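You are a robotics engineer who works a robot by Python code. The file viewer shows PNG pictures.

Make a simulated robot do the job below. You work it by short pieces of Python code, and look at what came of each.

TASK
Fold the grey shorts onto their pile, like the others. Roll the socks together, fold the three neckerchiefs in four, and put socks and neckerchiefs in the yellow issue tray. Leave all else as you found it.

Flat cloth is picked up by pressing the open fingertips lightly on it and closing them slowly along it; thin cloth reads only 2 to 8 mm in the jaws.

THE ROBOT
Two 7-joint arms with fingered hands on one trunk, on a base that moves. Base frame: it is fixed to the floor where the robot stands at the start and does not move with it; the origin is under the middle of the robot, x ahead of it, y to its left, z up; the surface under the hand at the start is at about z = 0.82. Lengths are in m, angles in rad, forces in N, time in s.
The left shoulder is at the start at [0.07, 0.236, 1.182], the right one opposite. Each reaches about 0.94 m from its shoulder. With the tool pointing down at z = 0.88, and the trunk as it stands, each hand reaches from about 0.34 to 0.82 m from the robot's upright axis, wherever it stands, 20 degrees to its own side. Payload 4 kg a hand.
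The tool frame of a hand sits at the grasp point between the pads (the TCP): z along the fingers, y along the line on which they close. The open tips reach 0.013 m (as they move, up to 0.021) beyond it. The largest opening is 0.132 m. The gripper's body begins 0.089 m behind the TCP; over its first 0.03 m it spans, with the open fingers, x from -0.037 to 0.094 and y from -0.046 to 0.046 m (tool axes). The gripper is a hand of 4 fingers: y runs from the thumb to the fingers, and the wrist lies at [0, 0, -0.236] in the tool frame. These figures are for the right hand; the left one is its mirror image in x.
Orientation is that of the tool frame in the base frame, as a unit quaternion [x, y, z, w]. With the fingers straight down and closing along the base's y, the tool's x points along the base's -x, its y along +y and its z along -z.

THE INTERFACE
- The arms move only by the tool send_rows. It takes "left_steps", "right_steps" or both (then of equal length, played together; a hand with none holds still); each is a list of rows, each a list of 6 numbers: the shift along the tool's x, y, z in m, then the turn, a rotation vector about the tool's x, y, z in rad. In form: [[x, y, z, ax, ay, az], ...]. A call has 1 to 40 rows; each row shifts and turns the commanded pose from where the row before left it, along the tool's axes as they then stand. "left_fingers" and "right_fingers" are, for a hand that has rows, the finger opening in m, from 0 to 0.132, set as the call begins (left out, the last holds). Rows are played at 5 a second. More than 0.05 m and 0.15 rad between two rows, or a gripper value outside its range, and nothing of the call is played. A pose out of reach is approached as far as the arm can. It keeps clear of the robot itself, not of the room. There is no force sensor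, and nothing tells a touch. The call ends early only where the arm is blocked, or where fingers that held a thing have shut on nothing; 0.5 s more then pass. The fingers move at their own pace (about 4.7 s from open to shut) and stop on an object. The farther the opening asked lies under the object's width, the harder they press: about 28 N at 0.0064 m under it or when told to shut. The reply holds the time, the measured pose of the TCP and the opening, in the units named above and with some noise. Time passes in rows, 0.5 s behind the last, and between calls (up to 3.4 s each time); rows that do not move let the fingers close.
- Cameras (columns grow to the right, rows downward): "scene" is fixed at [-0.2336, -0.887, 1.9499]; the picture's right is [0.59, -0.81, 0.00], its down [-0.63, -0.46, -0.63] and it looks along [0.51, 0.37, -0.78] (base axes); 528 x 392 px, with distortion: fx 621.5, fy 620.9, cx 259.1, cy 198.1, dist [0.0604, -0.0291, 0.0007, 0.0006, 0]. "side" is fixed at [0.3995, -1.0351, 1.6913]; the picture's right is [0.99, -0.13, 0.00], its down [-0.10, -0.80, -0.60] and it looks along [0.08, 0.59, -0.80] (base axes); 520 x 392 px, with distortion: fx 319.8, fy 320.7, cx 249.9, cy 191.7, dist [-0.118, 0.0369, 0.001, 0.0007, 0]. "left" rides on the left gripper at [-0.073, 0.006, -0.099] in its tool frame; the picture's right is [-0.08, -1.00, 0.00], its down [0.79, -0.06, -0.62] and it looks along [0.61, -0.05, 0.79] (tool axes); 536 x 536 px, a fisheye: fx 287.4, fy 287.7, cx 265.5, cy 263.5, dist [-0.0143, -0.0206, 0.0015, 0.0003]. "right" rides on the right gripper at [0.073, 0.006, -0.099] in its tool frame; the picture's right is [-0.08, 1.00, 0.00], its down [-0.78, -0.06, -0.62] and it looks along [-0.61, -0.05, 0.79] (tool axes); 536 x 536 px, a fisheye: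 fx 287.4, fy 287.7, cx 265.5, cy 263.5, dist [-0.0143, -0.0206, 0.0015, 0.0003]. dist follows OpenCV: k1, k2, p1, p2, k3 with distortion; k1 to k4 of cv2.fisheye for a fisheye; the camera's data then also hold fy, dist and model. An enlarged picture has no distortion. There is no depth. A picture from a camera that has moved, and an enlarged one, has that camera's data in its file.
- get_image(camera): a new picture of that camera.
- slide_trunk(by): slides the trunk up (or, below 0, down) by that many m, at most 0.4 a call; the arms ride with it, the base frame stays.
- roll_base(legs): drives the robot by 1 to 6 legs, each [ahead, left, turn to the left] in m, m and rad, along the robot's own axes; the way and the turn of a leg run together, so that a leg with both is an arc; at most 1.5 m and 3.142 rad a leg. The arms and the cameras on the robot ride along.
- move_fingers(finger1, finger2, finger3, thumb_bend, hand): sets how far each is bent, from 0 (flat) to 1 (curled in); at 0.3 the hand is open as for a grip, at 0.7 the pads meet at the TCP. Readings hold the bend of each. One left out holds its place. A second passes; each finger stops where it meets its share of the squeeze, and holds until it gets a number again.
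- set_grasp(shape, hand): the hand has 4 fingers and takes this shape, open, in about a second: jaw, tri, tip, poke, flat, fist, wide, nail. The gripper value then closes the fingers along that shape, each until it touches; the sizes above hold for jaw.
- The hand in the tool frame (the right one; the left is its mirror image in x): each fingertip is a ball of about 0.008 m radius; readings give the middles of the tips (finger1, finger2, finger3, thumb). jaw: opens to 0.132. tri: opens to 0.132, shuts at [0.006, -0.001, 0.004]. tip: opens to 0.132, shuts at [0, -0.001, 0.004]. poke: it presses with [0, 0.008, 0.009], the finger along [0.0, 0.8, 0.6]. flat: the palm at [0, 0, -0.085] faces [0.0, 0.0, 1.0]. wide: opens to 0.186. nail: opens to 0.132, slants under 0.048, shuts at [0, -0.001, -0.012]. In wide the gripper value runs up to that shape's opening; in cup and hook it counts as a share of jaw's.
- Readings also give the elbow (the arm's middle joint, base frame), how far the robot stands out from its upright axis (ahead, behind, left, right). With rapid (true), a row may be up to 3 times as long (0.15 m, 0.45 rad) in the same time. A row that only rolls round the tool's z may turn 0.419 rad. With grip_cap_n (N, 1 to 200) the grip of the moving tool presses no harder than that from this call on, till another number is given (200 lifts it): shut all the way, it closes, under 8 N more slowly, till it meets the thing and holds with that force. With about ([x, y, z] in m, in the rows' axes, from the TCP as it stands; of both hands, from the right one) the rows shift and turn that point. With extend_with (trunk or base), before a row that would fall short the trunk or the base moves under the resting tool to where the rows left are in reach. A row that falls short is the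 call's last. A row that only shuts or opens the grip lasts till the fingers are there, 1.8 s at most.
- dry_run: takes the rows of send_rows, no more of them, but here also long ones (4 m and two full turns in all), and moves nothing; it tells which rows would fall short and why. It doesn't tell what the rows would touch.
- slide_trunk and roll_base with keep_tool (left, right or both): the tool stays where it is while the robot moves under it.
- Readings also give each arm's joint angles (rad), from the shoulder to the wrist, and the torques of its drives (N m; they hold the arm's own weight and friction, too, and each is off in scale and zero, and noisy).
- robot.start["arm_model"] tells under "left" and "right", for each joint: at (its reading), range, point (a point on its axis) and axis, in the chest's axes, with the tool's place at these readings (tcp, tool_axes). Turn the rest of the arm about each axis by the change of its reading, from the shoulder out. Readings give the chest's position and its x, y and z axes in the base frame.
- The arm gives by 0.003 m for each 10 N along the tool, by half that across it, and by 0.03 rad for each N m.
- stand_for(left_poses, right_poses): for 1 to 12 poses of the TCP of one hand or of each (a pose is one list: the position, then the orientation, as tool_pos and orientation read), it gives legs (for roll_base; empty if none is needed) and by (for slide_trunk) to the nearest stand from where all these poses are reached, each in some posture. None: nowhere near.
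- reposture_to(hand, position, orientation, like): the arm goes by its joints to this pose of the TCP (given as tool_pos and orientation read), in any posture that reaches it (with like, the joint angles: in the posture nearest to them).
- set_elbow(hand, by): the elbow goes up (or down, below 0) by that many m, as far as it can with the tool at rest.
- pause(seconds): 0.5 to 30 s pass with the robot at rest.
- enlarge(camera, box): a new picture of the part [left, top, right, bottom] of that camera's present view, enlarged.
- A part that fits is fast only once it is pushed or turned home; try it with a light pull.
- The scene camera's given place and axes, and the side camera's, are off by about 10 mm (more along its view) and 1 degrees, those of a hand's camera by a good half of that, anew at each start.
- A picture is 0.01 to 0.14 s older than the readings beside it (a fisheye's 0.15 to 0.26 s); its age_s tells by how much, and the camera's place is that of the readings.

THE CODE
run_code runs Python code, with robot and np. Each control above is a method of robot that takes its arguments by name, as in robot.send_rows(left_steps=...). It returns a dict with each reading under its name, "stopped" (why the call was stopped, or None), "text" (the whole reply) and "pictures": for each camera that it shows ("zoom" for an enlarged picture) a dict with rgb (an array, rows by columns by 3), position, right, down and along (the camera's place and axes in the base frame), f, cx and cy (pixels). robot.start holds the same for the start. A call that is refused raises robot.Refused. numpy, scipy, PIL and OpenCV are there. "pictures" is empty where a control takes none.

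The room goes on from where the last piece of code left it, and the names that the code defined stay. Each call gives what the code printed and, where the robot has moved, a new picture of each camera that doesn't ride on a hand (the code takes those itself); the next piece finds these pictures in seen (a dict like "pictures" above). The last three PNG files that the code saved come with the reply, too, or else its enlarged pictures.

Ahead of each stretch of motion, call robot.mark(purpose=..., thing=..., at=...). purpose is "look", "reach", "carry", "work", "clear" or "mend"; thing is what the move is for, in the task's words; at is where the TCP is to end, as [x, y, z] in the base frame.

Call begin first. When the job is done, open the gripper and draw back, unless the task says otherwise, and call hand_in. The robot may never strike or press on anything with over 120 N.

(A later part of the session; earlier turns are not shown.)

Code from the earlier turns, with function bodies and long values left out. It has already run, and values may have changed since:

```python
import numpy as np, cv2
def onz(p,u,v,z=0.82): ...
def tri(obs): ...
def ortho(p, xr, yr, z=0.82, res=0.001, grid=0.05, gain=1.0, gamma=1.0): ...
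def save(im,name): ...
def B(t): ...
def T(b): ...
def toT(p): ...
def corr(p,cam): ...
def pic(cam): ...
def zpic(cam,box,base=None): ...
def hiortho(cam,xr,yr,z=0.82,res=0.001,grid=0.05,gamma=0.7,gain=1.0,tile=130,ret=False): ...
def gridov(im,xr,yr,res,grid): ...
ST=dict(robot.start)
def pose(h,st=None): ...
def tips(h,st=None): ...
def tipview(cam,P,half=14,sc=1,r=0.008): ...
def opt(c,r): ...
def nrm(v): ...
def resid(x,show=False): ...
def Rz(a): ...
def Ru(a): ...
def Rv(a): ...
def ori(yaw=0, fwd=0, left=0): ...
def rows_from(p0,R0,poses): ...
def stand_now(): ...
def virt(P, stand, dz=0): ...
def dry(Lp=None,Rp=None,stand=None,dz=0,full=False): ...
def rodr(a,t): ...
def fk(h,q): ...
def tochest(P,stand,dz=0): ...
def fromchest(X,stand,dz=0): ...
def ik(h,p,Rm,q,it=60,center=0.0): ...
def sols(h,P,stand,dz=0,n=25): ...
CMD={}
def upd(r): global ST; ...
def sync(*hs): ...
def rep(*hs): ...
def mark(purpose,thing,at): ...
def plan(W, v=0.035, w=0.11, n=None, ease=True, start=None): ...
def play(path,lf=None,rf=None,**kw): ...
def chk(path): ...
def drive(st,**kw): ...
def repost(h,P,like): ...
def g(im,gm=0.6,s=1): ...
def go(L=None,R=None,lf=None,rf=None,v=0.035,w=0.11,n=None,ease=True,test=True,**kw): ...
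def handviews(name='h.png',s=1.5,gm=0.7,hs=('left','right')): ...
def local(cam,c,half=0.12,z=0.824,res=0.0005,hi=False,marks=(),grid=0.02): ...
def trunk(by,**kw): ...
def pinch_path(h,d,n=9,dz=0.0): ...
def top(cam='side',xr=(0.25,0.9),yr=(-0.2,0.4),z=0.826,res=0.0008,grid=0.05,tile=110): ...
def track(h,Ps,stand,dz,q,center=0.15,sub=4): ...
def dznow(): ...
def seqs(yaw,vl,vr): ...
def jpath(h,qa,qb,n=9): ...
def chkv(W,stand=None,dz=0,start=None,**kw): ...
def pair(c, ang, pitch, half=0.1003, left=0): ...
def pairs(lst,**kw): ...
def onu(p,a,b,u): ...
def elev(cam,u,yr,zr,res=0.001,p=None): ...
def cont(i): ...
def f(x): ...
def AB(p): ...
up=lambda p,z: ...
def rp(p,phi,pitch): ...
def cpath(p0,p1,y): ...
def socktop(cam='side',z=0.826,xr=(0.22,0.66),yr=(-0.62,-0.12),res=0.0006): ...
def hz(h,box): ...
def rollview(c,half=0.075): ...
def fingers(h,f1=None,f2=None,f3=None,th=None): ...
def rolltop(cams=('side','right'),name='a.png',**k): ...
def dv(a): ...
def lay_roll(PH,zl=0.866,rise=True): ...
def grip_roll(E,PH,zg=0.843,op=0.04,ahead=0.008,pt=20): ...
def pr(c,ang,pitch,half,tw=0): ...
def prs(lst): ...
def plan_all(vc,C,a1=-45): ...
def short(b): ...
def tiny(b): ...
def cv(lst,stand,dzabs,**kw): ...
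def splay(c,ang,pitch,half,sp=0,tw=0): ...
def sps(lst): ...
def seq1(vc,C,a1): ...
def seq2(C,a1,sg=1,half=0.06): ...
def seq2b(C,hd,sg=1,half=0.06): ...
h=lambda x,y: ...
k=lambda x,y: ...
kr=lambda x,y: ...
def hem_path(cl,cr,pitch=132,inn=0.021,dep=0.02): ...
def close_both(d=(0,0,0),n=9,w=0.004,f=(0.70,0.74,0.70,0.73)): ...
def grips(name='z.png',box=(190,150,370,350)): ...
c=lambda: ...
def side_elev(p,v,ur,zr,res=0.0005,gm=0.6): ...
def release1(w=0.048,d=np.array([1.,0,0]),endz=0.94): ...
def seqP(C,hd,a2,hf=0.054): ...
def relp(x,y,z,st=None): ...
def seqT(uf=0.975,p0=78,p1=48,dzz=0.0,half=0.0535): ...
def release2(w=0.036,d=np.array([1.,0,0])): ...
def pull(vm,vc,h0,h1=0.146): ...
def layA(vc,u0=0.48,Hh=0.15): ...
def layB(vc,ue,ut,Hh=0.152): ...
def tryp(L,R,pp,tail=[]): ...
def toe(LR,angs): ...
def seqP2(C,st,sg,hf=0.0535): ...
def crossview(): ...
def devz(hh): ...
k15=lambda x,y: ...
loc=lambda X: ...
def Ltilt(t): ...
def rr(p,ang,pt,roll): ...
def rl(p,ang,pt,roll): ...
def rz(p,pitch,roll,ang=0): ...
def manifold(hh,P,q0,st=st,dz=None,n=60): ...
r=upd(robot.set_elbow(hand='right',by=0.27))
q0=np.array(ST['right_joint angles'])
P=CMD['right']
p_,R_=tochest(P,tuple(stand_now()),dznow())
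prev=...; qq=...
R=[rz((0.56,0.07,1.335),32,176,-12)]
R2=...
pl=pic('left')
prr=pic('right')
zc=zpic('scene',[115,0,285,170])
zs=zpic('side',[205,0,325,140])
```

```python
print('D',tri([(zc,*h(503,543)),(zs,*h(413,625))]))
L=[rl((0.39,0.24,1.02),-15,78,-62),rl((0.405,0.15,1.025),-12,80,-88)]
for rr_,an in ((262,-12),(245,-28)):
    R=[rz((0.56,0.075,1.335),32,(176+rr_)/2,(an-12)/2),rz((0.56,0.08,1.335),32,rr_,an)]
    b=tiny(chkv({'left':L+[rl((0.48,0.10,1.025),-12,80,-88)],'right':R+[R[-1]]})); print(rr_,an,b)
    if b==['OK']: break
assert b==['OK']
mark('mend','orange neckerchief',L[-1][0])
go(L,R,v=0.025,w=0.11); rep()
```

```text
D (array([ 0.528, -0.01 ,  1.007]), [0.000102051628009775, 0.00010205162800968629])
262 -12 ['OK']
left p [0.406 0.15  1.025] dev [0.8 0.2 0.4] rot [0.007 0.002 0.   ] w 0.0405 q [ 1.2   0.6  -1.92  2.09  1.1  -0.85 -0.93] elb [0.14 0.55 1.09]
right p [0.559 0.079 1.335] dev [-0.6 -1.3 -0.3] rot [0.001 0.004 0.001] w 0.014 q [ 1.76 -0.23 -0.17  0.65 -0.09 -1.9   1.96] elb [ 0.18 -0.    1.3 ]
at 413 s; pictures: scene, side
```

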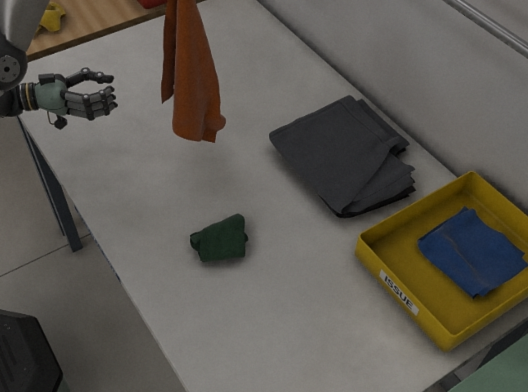

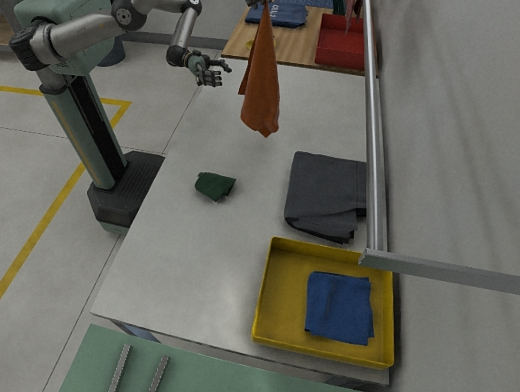

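```python
pl=pic('left'); prr=pic('right'); save(np.hstack([g(pl['rgb'],0.7,1.5),g(prr['rgb'],0.7,1.5)]),'h.png')
zc=zpic('scene',[85,0,255,170]); save(g(zc['rgb'],0.55,2),'b.png')
zs=zpic('side',[190,20,310,140]); save(g(zs['rgb'],0.7,2),'a.png')
```

```text
at 415 s; pictures: h.png, b.png, a.png
```

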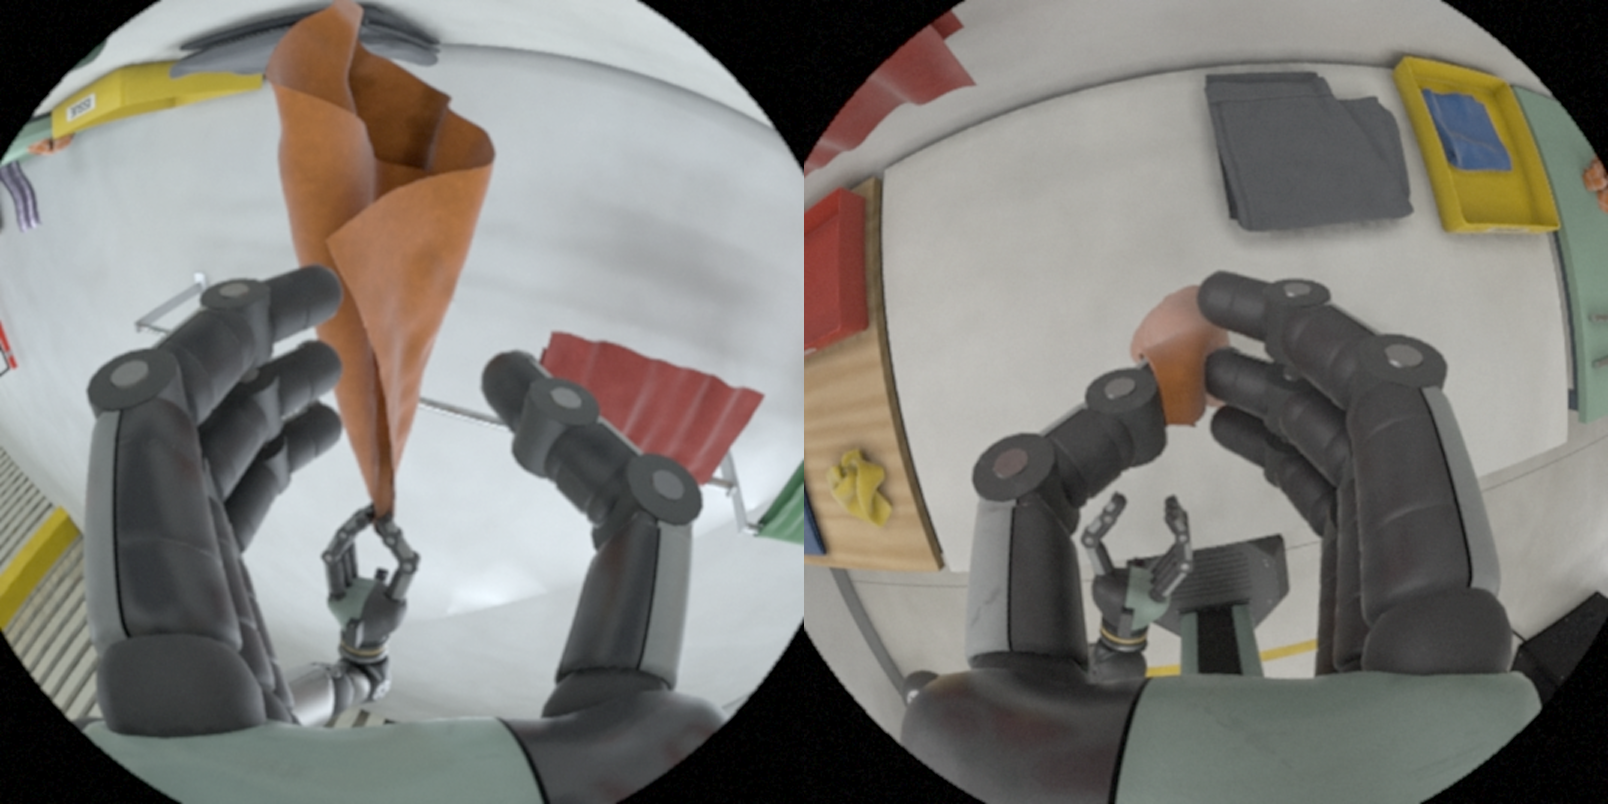

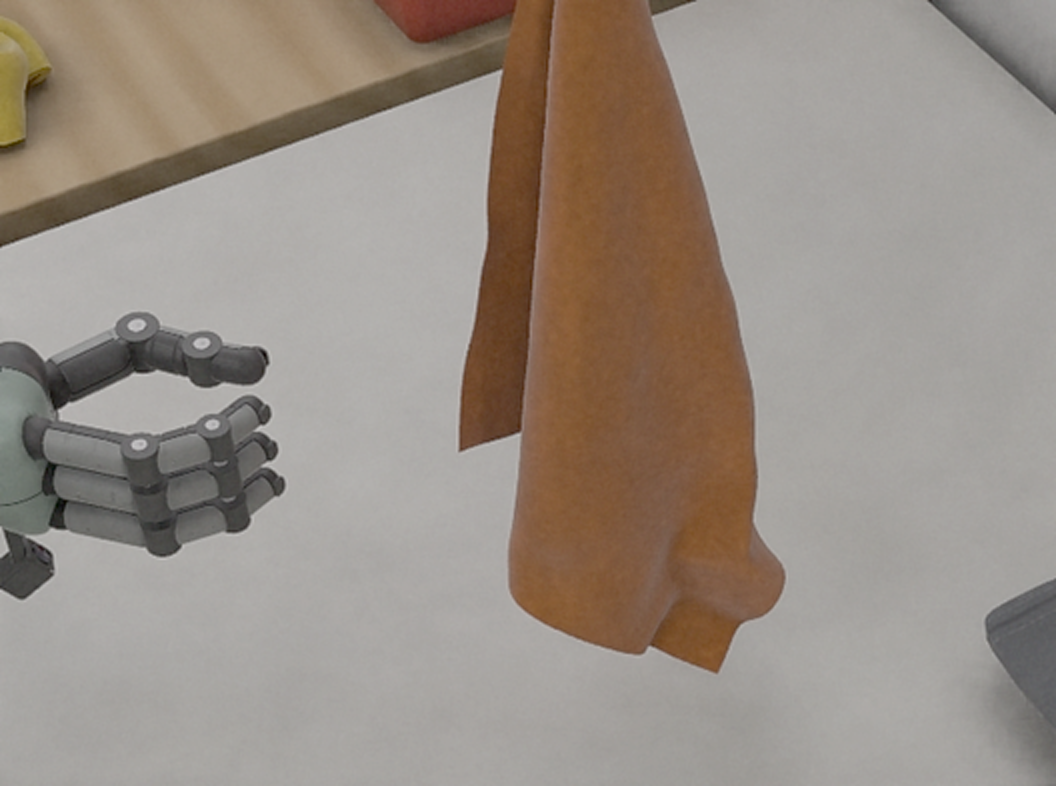

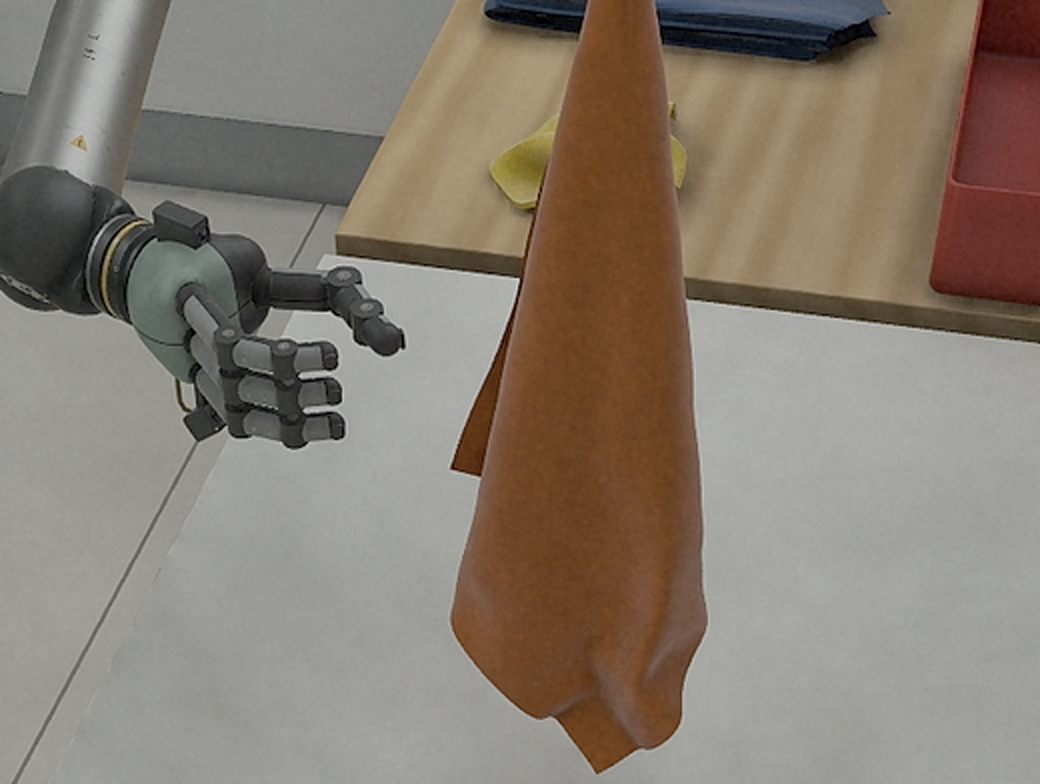

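```python
D,e=tri([(pl,*k(327,241)),(zc,*h(459,451)),(zs,*h(451,469))]); print(D,e)
print('edge pts',tri([(zc,*h(520,432)),(zs,*h(480,476))]))
print('D-C edge at z 0.985..',[onz(pl,*k(*q),z) for q,z in (((360,211),D[2]-0.005),((400,185),D[2]-0.012))])
print('A-D edge',tri([(pl,*k(372,345)),(zc,*h(487,250))]))
pl2=pic('left'); save(np.hstack([g(pl['rgb'],0.7,1.5),g(pl2['rgb'],0.7,1.5)]),'h.png')
print(tips('left'))
```

```text
[0.482 0.081 1.015] [0.0008426110596296618, 0.0009141102864279293, 0.0005996834951539778]
edge pts (array([0.505, 0.061, 1.03 ]), [0.0016041138959817835, 0.0016041138959815159])
D-C edge at z 0.985.. [array([0.527, 0.076, 1.01 ]), array([0.583, 0.077, 1.003])]
A-D edge (array([0.519, 0.094, 1.099]), [0.010296543358577444, 0.010296543358577433])
[[0.4   0.124 1.001]
 [0.4   0.122 1.025]
 [0.4   0.122 1.047]
 [0.42  0.176 1.027]]
at 415 s; pictures: h.png
```

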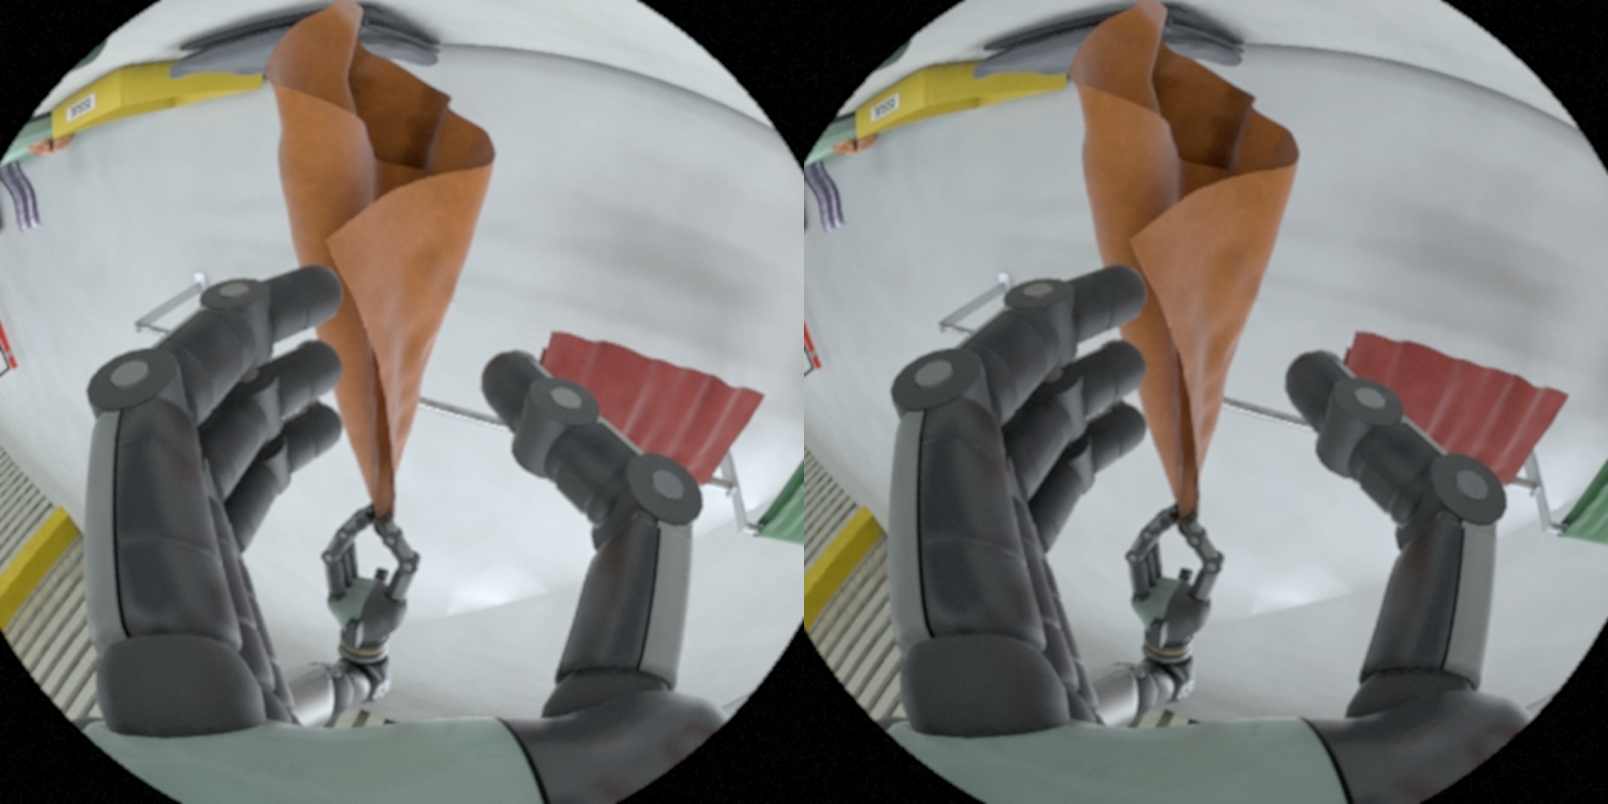

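```python
P=np.array([0.502,0.089,1.032])
L=[rl((0.445,0.098,1.04),-8,79,-88),rl(P,-5,78,-88)]
print(tiny(chkv({'left':L})))
mark('mend','orange neckerchief',P)
go(L,None,0.028,None,v=0.02); rep()
pl=pic('left'); save(np.hstack([g(pl['rgb'],0.7,1.5),g(pic('right')['rgb'],0.7,1.5)]),'h.png')
zc=zpic('scene',[120,50,220,140]); save(g(zc['rgb'],0.55,1.6),'b.png')
```

```text
['OK']
left p [0.502 0.089 1.031] dev [ 0.5 -0.2 -0.7] rot [ 0.002  0.004 -0.004] w 0.0283 q [ 1.2   0.37 -1.74  1.7   0.79 -0.91 -0.68] elb [0.17 0.48 1.08]
right p [0.56  0.078 1.335] dev [-0.1 -1.7  0. ] rot [0.    0.006 0.001] w 0.014 q [ 1.76 -0.23 -0.17  0.64 -0.09 -1.9   1.96] elb [ 0.18 -0.    1.3 ]
at 417 s; pictures: scene, side, h.png, b.png
```

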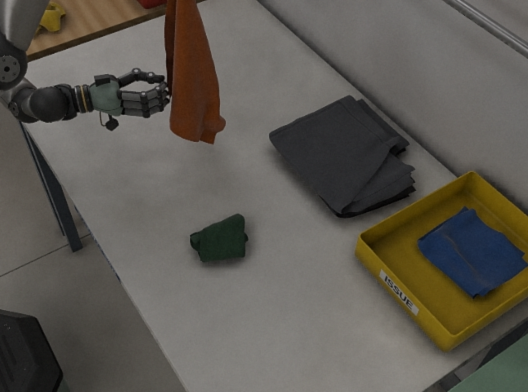

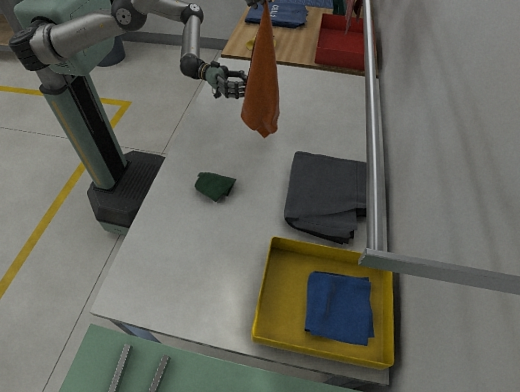

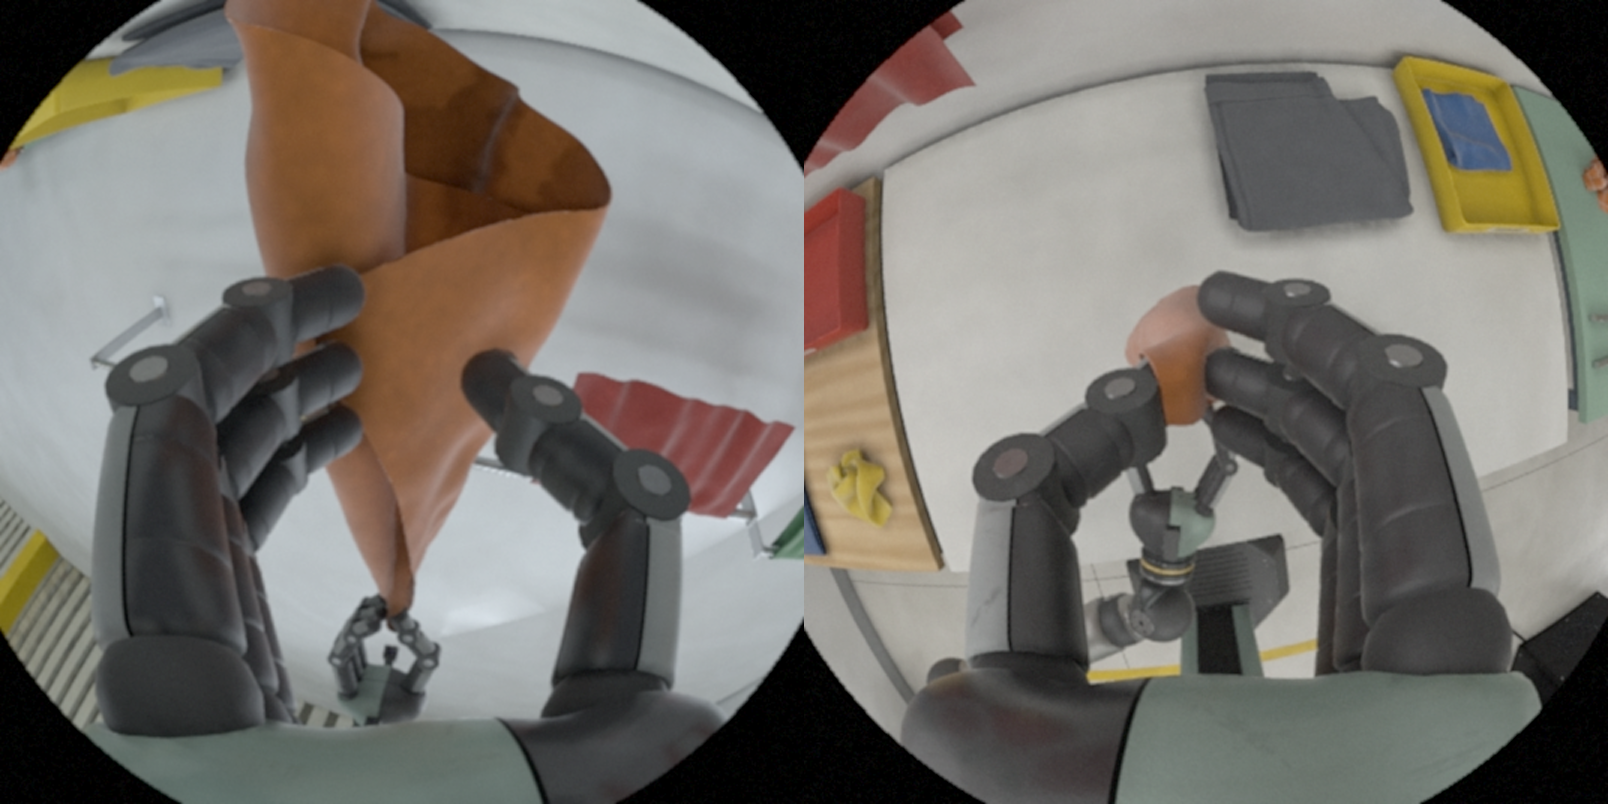

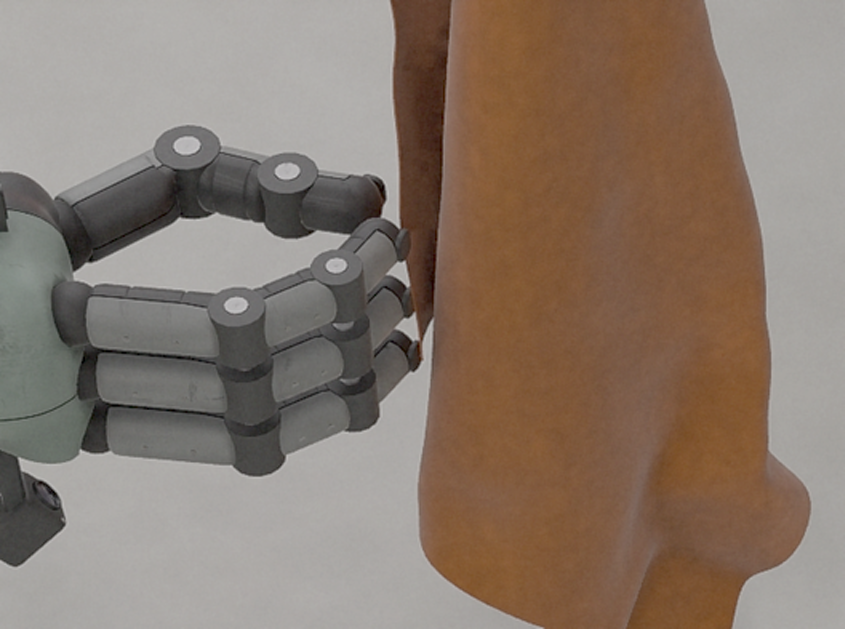

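```python
go([rl((0.455,0.072,1.038),5,78,-88)],None,0.04,None,v=0.02); rep()
```

```text
left p [0.456 0.073 1.037] dev [ 0.5  0.7 -1.1] rot [-0.001 -0.001  0.001] w 0.0401 q [ 1.22  0.12 -1.9   1.66  1.48 -1.16 -1.21] elb [0.18 0.4  1.07]
right p [0.56  0.078 1.335] dev [-0.1 -2.1 -0.2] rot [0.    0.006 0.001] w 0.014 q [ 1.77 -0.23 -0.16  0.64 -0.09 -1.9   1.96] elb [ 0.18 -0.    1.3 ]
at 420 s; pictures: scene, side
```

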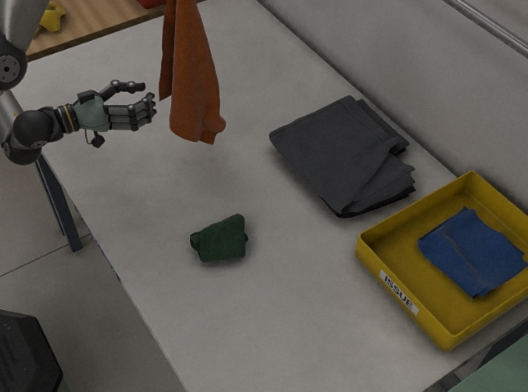

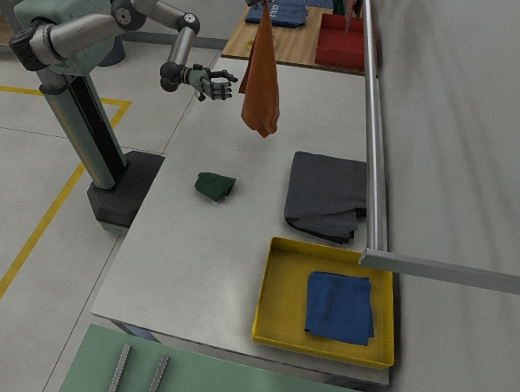

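```python
pl=pic('left'); prr=pic('right'); save(np.hstack([g(pl['rgb'],0.7,1.5),g(prr['rgb'],0.7,1.5)]),'h.png')
zc=zpic('scene',[110,50,210,140]); save(g(zc['rgb'],0.55,2),'b.png')
zs=zpic('side',[205,55,285,125]); save(g(zs['rgb'],0.7,2),'a.png')
```

```text
at 420 s; pictures: h.png, b.png, a.png
```

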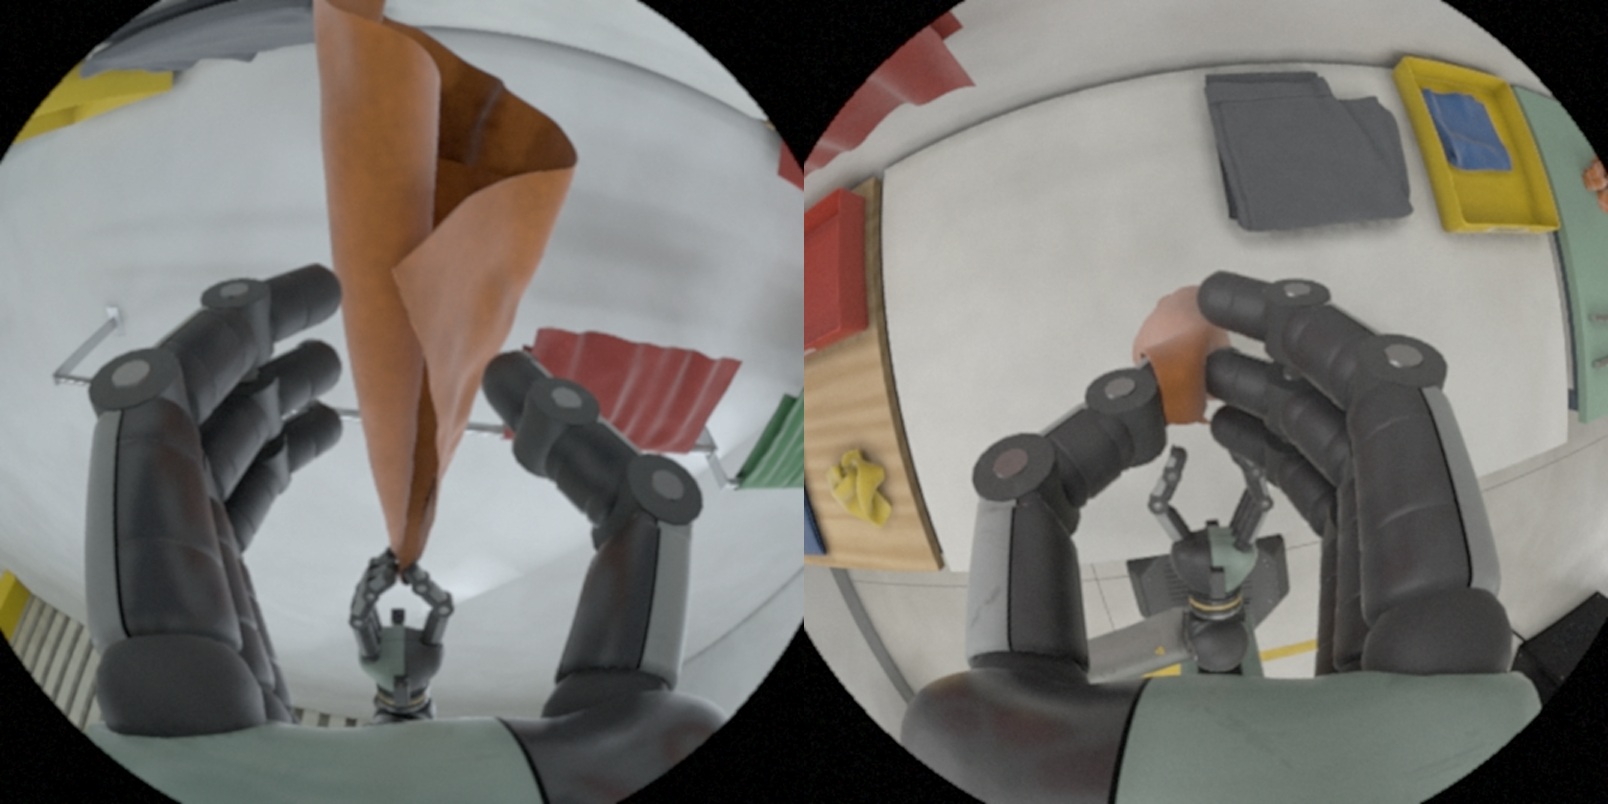

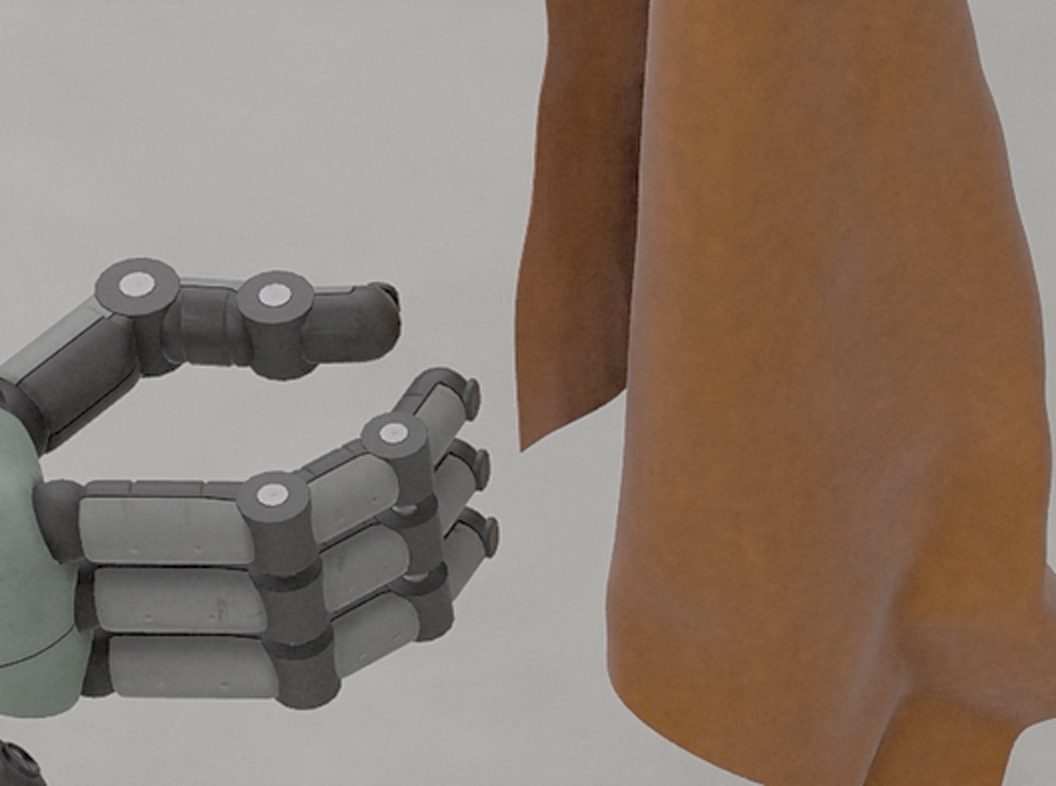

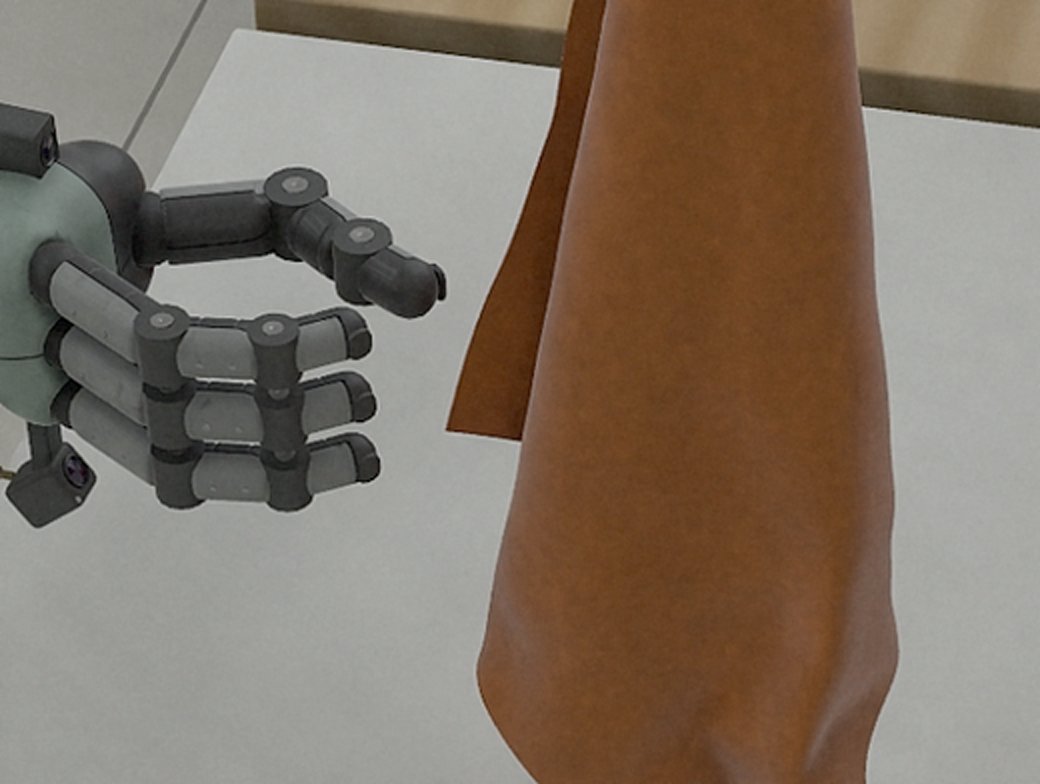

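```python
D,e=tri([(pl,*k(392,271)),(zc,*h(521,452)),(zs,*h(447,430))]); print(D,e)
p,Rm=pose('left'); print('tool',Rm.T@(D-p))
P=D+[0.019,0.006,0.017]
L=[rl(D+[0.0,0.0,0.019],5,78,-88),rl(P,4,78,-88)]
print(P,tiny(chkv({'left':L})))
go(L,None,0.036,None,v=0.014); rep()
pl=pic('left'); save(np.hstack([g(pl['rgb'],0.7,1.5),g(pic('right')['rgb'],0.7,1.5)]),'h.png')
zc=zpic('scene',[120,50,220,140]); save(g(zc['rgb'],0.55,1.6),'b.png')
```

```text
[0.484 0.064 1.016] [0.0008828777211900932, 0.0008812528640318282, 0.0005552100682793923]
tool [-0.02   0.006  0.029]
[0.503 0.07  1.033] ['OK']
left p [0.503 0.071 1.033] dev [-0.   0.9  0.1] rot [-0.004  0.001  0.004] w 0.0347 q [ 1.14  0.18 -1.72  1.56  1.09 -1.03 -0.96] elb [0.17 0.42 1.06]
right p [0.56  0.078 1.335] dev [-0.1 -2.  -0.1] rot [0.    0.006 0.001] w 0.014 q [ 1.77 -0.23 -0.17  0.64 -0.09 -1.9   1.96] elb [ 0.18 -0.    1.3 ]
at 422 s; pictures: scene, side, h.png, b.png
```

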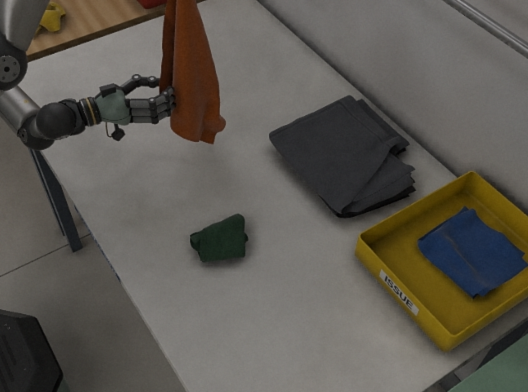

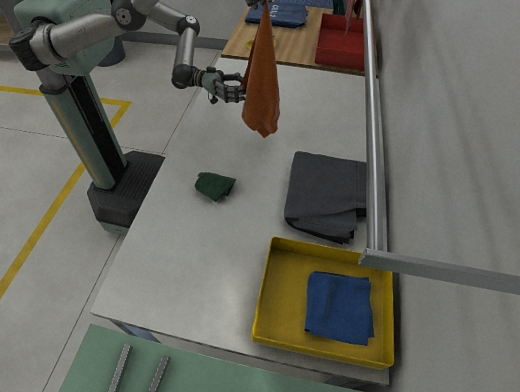

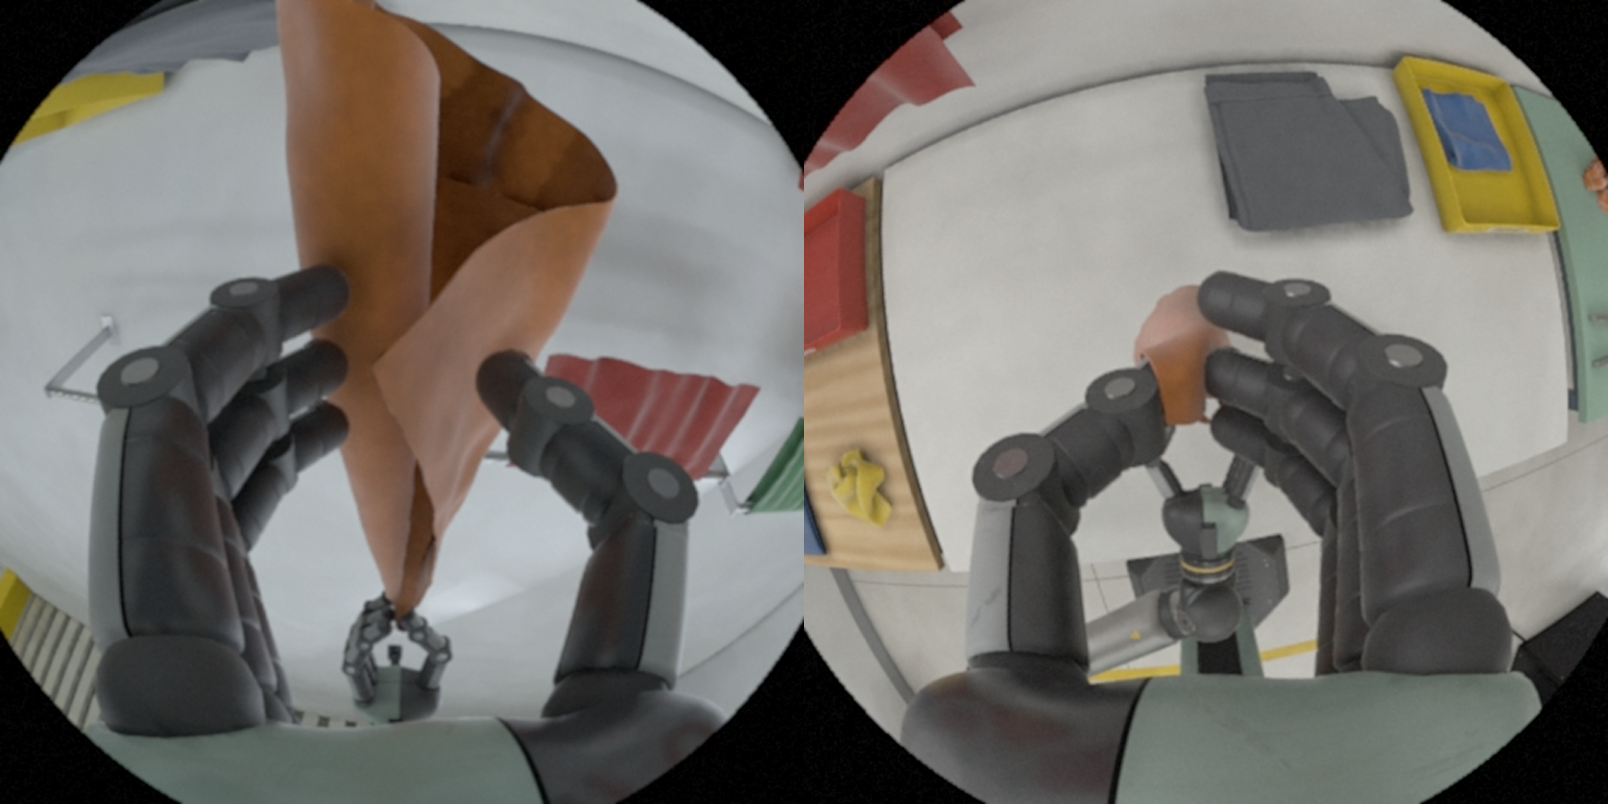

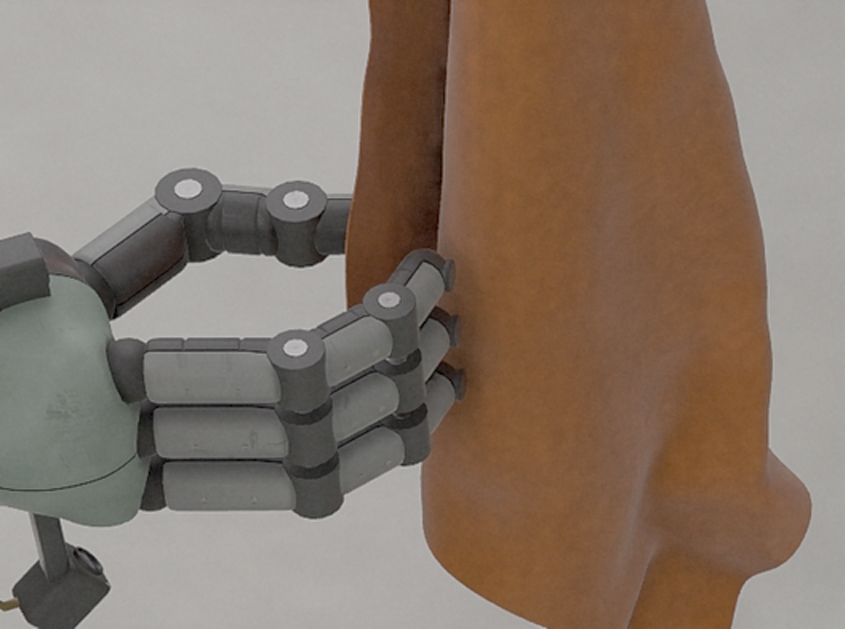

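```python
play({'left':pinch_path('left',(-0.001,0.010,0),5)},0.004,None); fingers('left',0.70,0.74,0.70,0.73); rep(); grips()
def dist(L,R): return [round(float(np.linalg.norm(a[0]-b[0])),3) for a,b in zip(L,R)]
for pt,uu in ((80,0.56),(88,0.56),(75,0.58)):
    L=[rl((0.50,0.15,1.06),-3,76,-65),rl((0.53,0.195,1.15),0,70,-25),rl((uu,0.20,1.23),0,62,0)]
    R=[rz((0.56,0.03,1.325),45,235,-8),rz((0.56,-0.04,1.29),65,200,-4),rz((uu,-0.09,1.235),pt,175,0)]
    print(pt,uu,dist(L,R),tiny(chkv({'left':L,'right':R})))
    print(manifold('right',R[-1],np.array([1.2,0,-0.4,1.5,0,-1.3,0.3]))[1])
print(dist([CMD['left']],[CMD['right']]))
```

```text
left p [0.502 0.081 1.033] dev [ 0.2  0.1 -0.3] rot [-0.004  0.001  0.004] w 0.0126 q [ 1.14  0.21 -1.72  1.59  1.09 -1.03 -0.96] elb [0.17 0.42 1.06]
right p [0.56  0.078 1.335] dev [-0.1 -1.9 -0.1] rot [0.002 0.006 0.002] w 0.014 q [ 1.77 -0.23 -0.17  0.64 -0.09 -1.9   1.96] elb [ 0.18 -0.    1.3 ]
80 0.56 [0.297, 0.275, 0.29] ['OK']
[[('lim', array([2]), array([ 0.88, -0.39,  0.21,  1.84,  0.6 , -1.17, -1.04]), array([0.13, 0.04, 1.02]))], [('lim', array([3]), array([ 2.48,  0.64, -2.5 ,  1.85, -0.4 , -0.65,  2.48]), array([ 0.06, -0.28,  1.42]))]]
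88 0.56 [0.297, 0.275, 0.29] ['OK']
[[('lim', array([2]), array([ 0.75, -0.37,  0.25,  1.89,  0.14, -1.04, -0.64]), array([0.11, 0.03, 0.98]))], [('lim', array([3]), array([ 2.44,  0.65, -2.56,  1.89, -0.18, -0.83,  2.36]), array([ 0.07, -0.28,  1.4 ]))]]
75 0.58 [0.297, 0.275, 0.29] ['OK']
[[('lim', array([2]), array([ 1.  , -0.38,  0.22,  1.7 ,  0.83, -1.19, -1.21]), array([0.15, 0.03, 1.05]))], [('lim', array([3]), array([ 2.49,  0.55, -2.54,  1.74, -0.43, -0.48,  2.55]), array([ 0.07, -0.25,  1.43]))]]
[0.307]
at 429 s; pictures: scene, side, z.png
```

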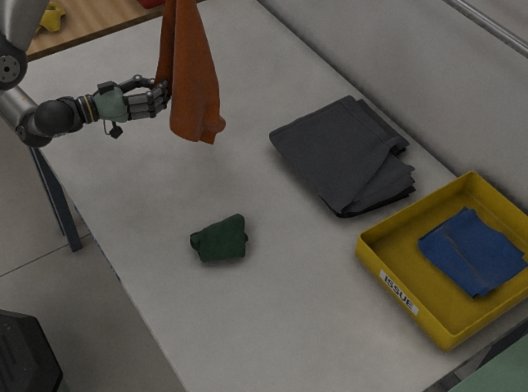

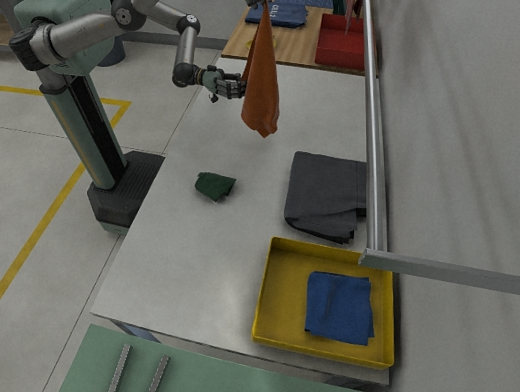

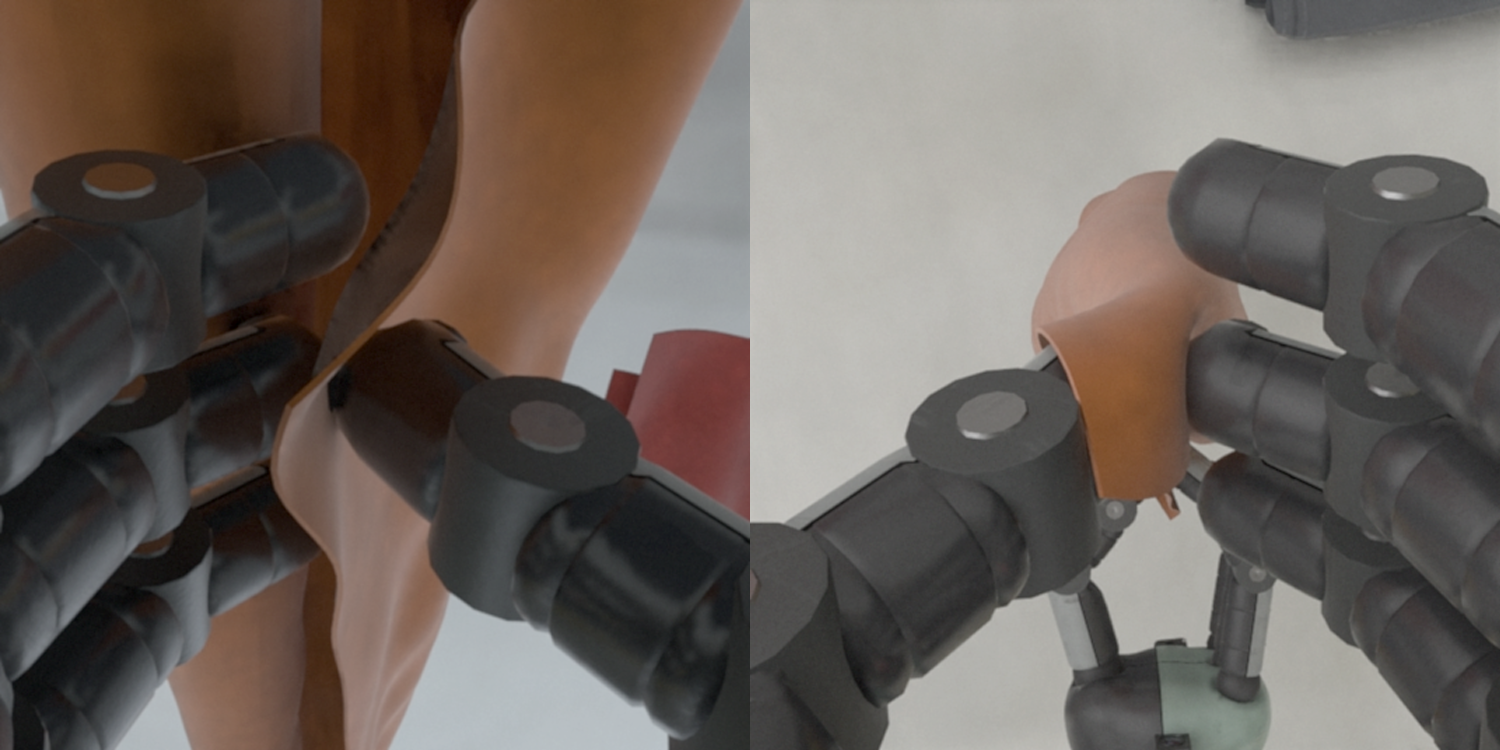

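```python
L=[rl((0.50,0.155,1.06),-3,76,-65),rl((0.53,0.205,1.15),0,70,-25),rl((0.56,0.205,1.232),0,62,0)]
R=[rz((0.56,0.03,1.325),45,235,-8),rz((0.56,-0.04,1.29),65,200,-4),rz((0.56,-0.09,1.235),80,175,0)]
mark('mend','orange neckerchief',L[-1][0])
go(L,R,v=0.025,w=0.11); rep()
for i in range(3):
    z0=ST['right_elbow'][2]
    if z0>1.29: break
    upd(robot.set_elbow(hand='right',by=float(1.34-z0))); rep()
    if ST['right_elbow'][2]-z0<0.01: break
```

```text
left p [0.561 0.205 1.232] dev [ 0.6 -0.1  0.2] rot [-0.002  0.001  0.003] w 0.0133 q [ 1.73  0.29 -1.14  1.39 -1.43 -0.86 -0.73] elb [0.19 0.46 1.27]
right p [ 0.559 -0.093  1.233] dev [-0.5 -2.6 -1.7] rot [0.002 0.003 0.005] w 0.014 q [ 0.94  0.55 -0.33  1.84 -0.73 -1.1   1.14] elb [ 0.12 -0.26  1.05]
left p [0.56  0.204 1.232] dev [ 0.  -1.3 -0.1] rot [-0.002  0.001  0.003] w 0.0133 q [ 1.73  0.29 -1.14  1.4  -1.43 -0.86 -0.73] elb [0.19 0.46 1.27]
right p [ 0.559 -0.093  1.234] dev [-0.7 -3.4 -1.5] rot [0.004 0.004 0.001] w 0.014 q [ 2.19  0.85 -2.06  1.86 -0.54 -0.73  2.22] elb [ 0.07 -0.33  1.34]
at 437 s; pictures: scene, side
```

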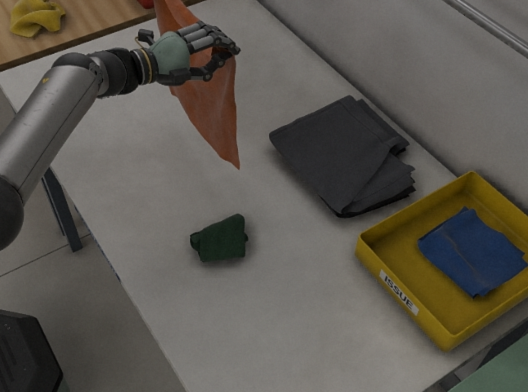

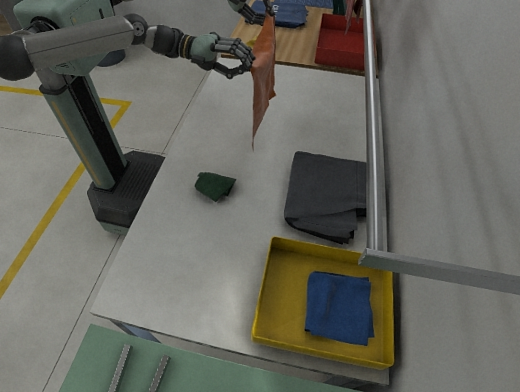

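```python
pl=pic('left'); prr=pic('right'); save(np.hstack([g(pl['rgb'],0.7,1.5),g(prr['rgb'],0.7,1.5)]),'h.png')
zc=zpic('scene',[120,0,320,200]); save(g(zc['rgb'],0.55,2),'b.png')
zs=zpic('side',[200,0,330,160]); save(g(zs['rgb'],0.7,2),'a.png')
```

```text
at 438 s; pictures: h.png, b.png, a.png
```

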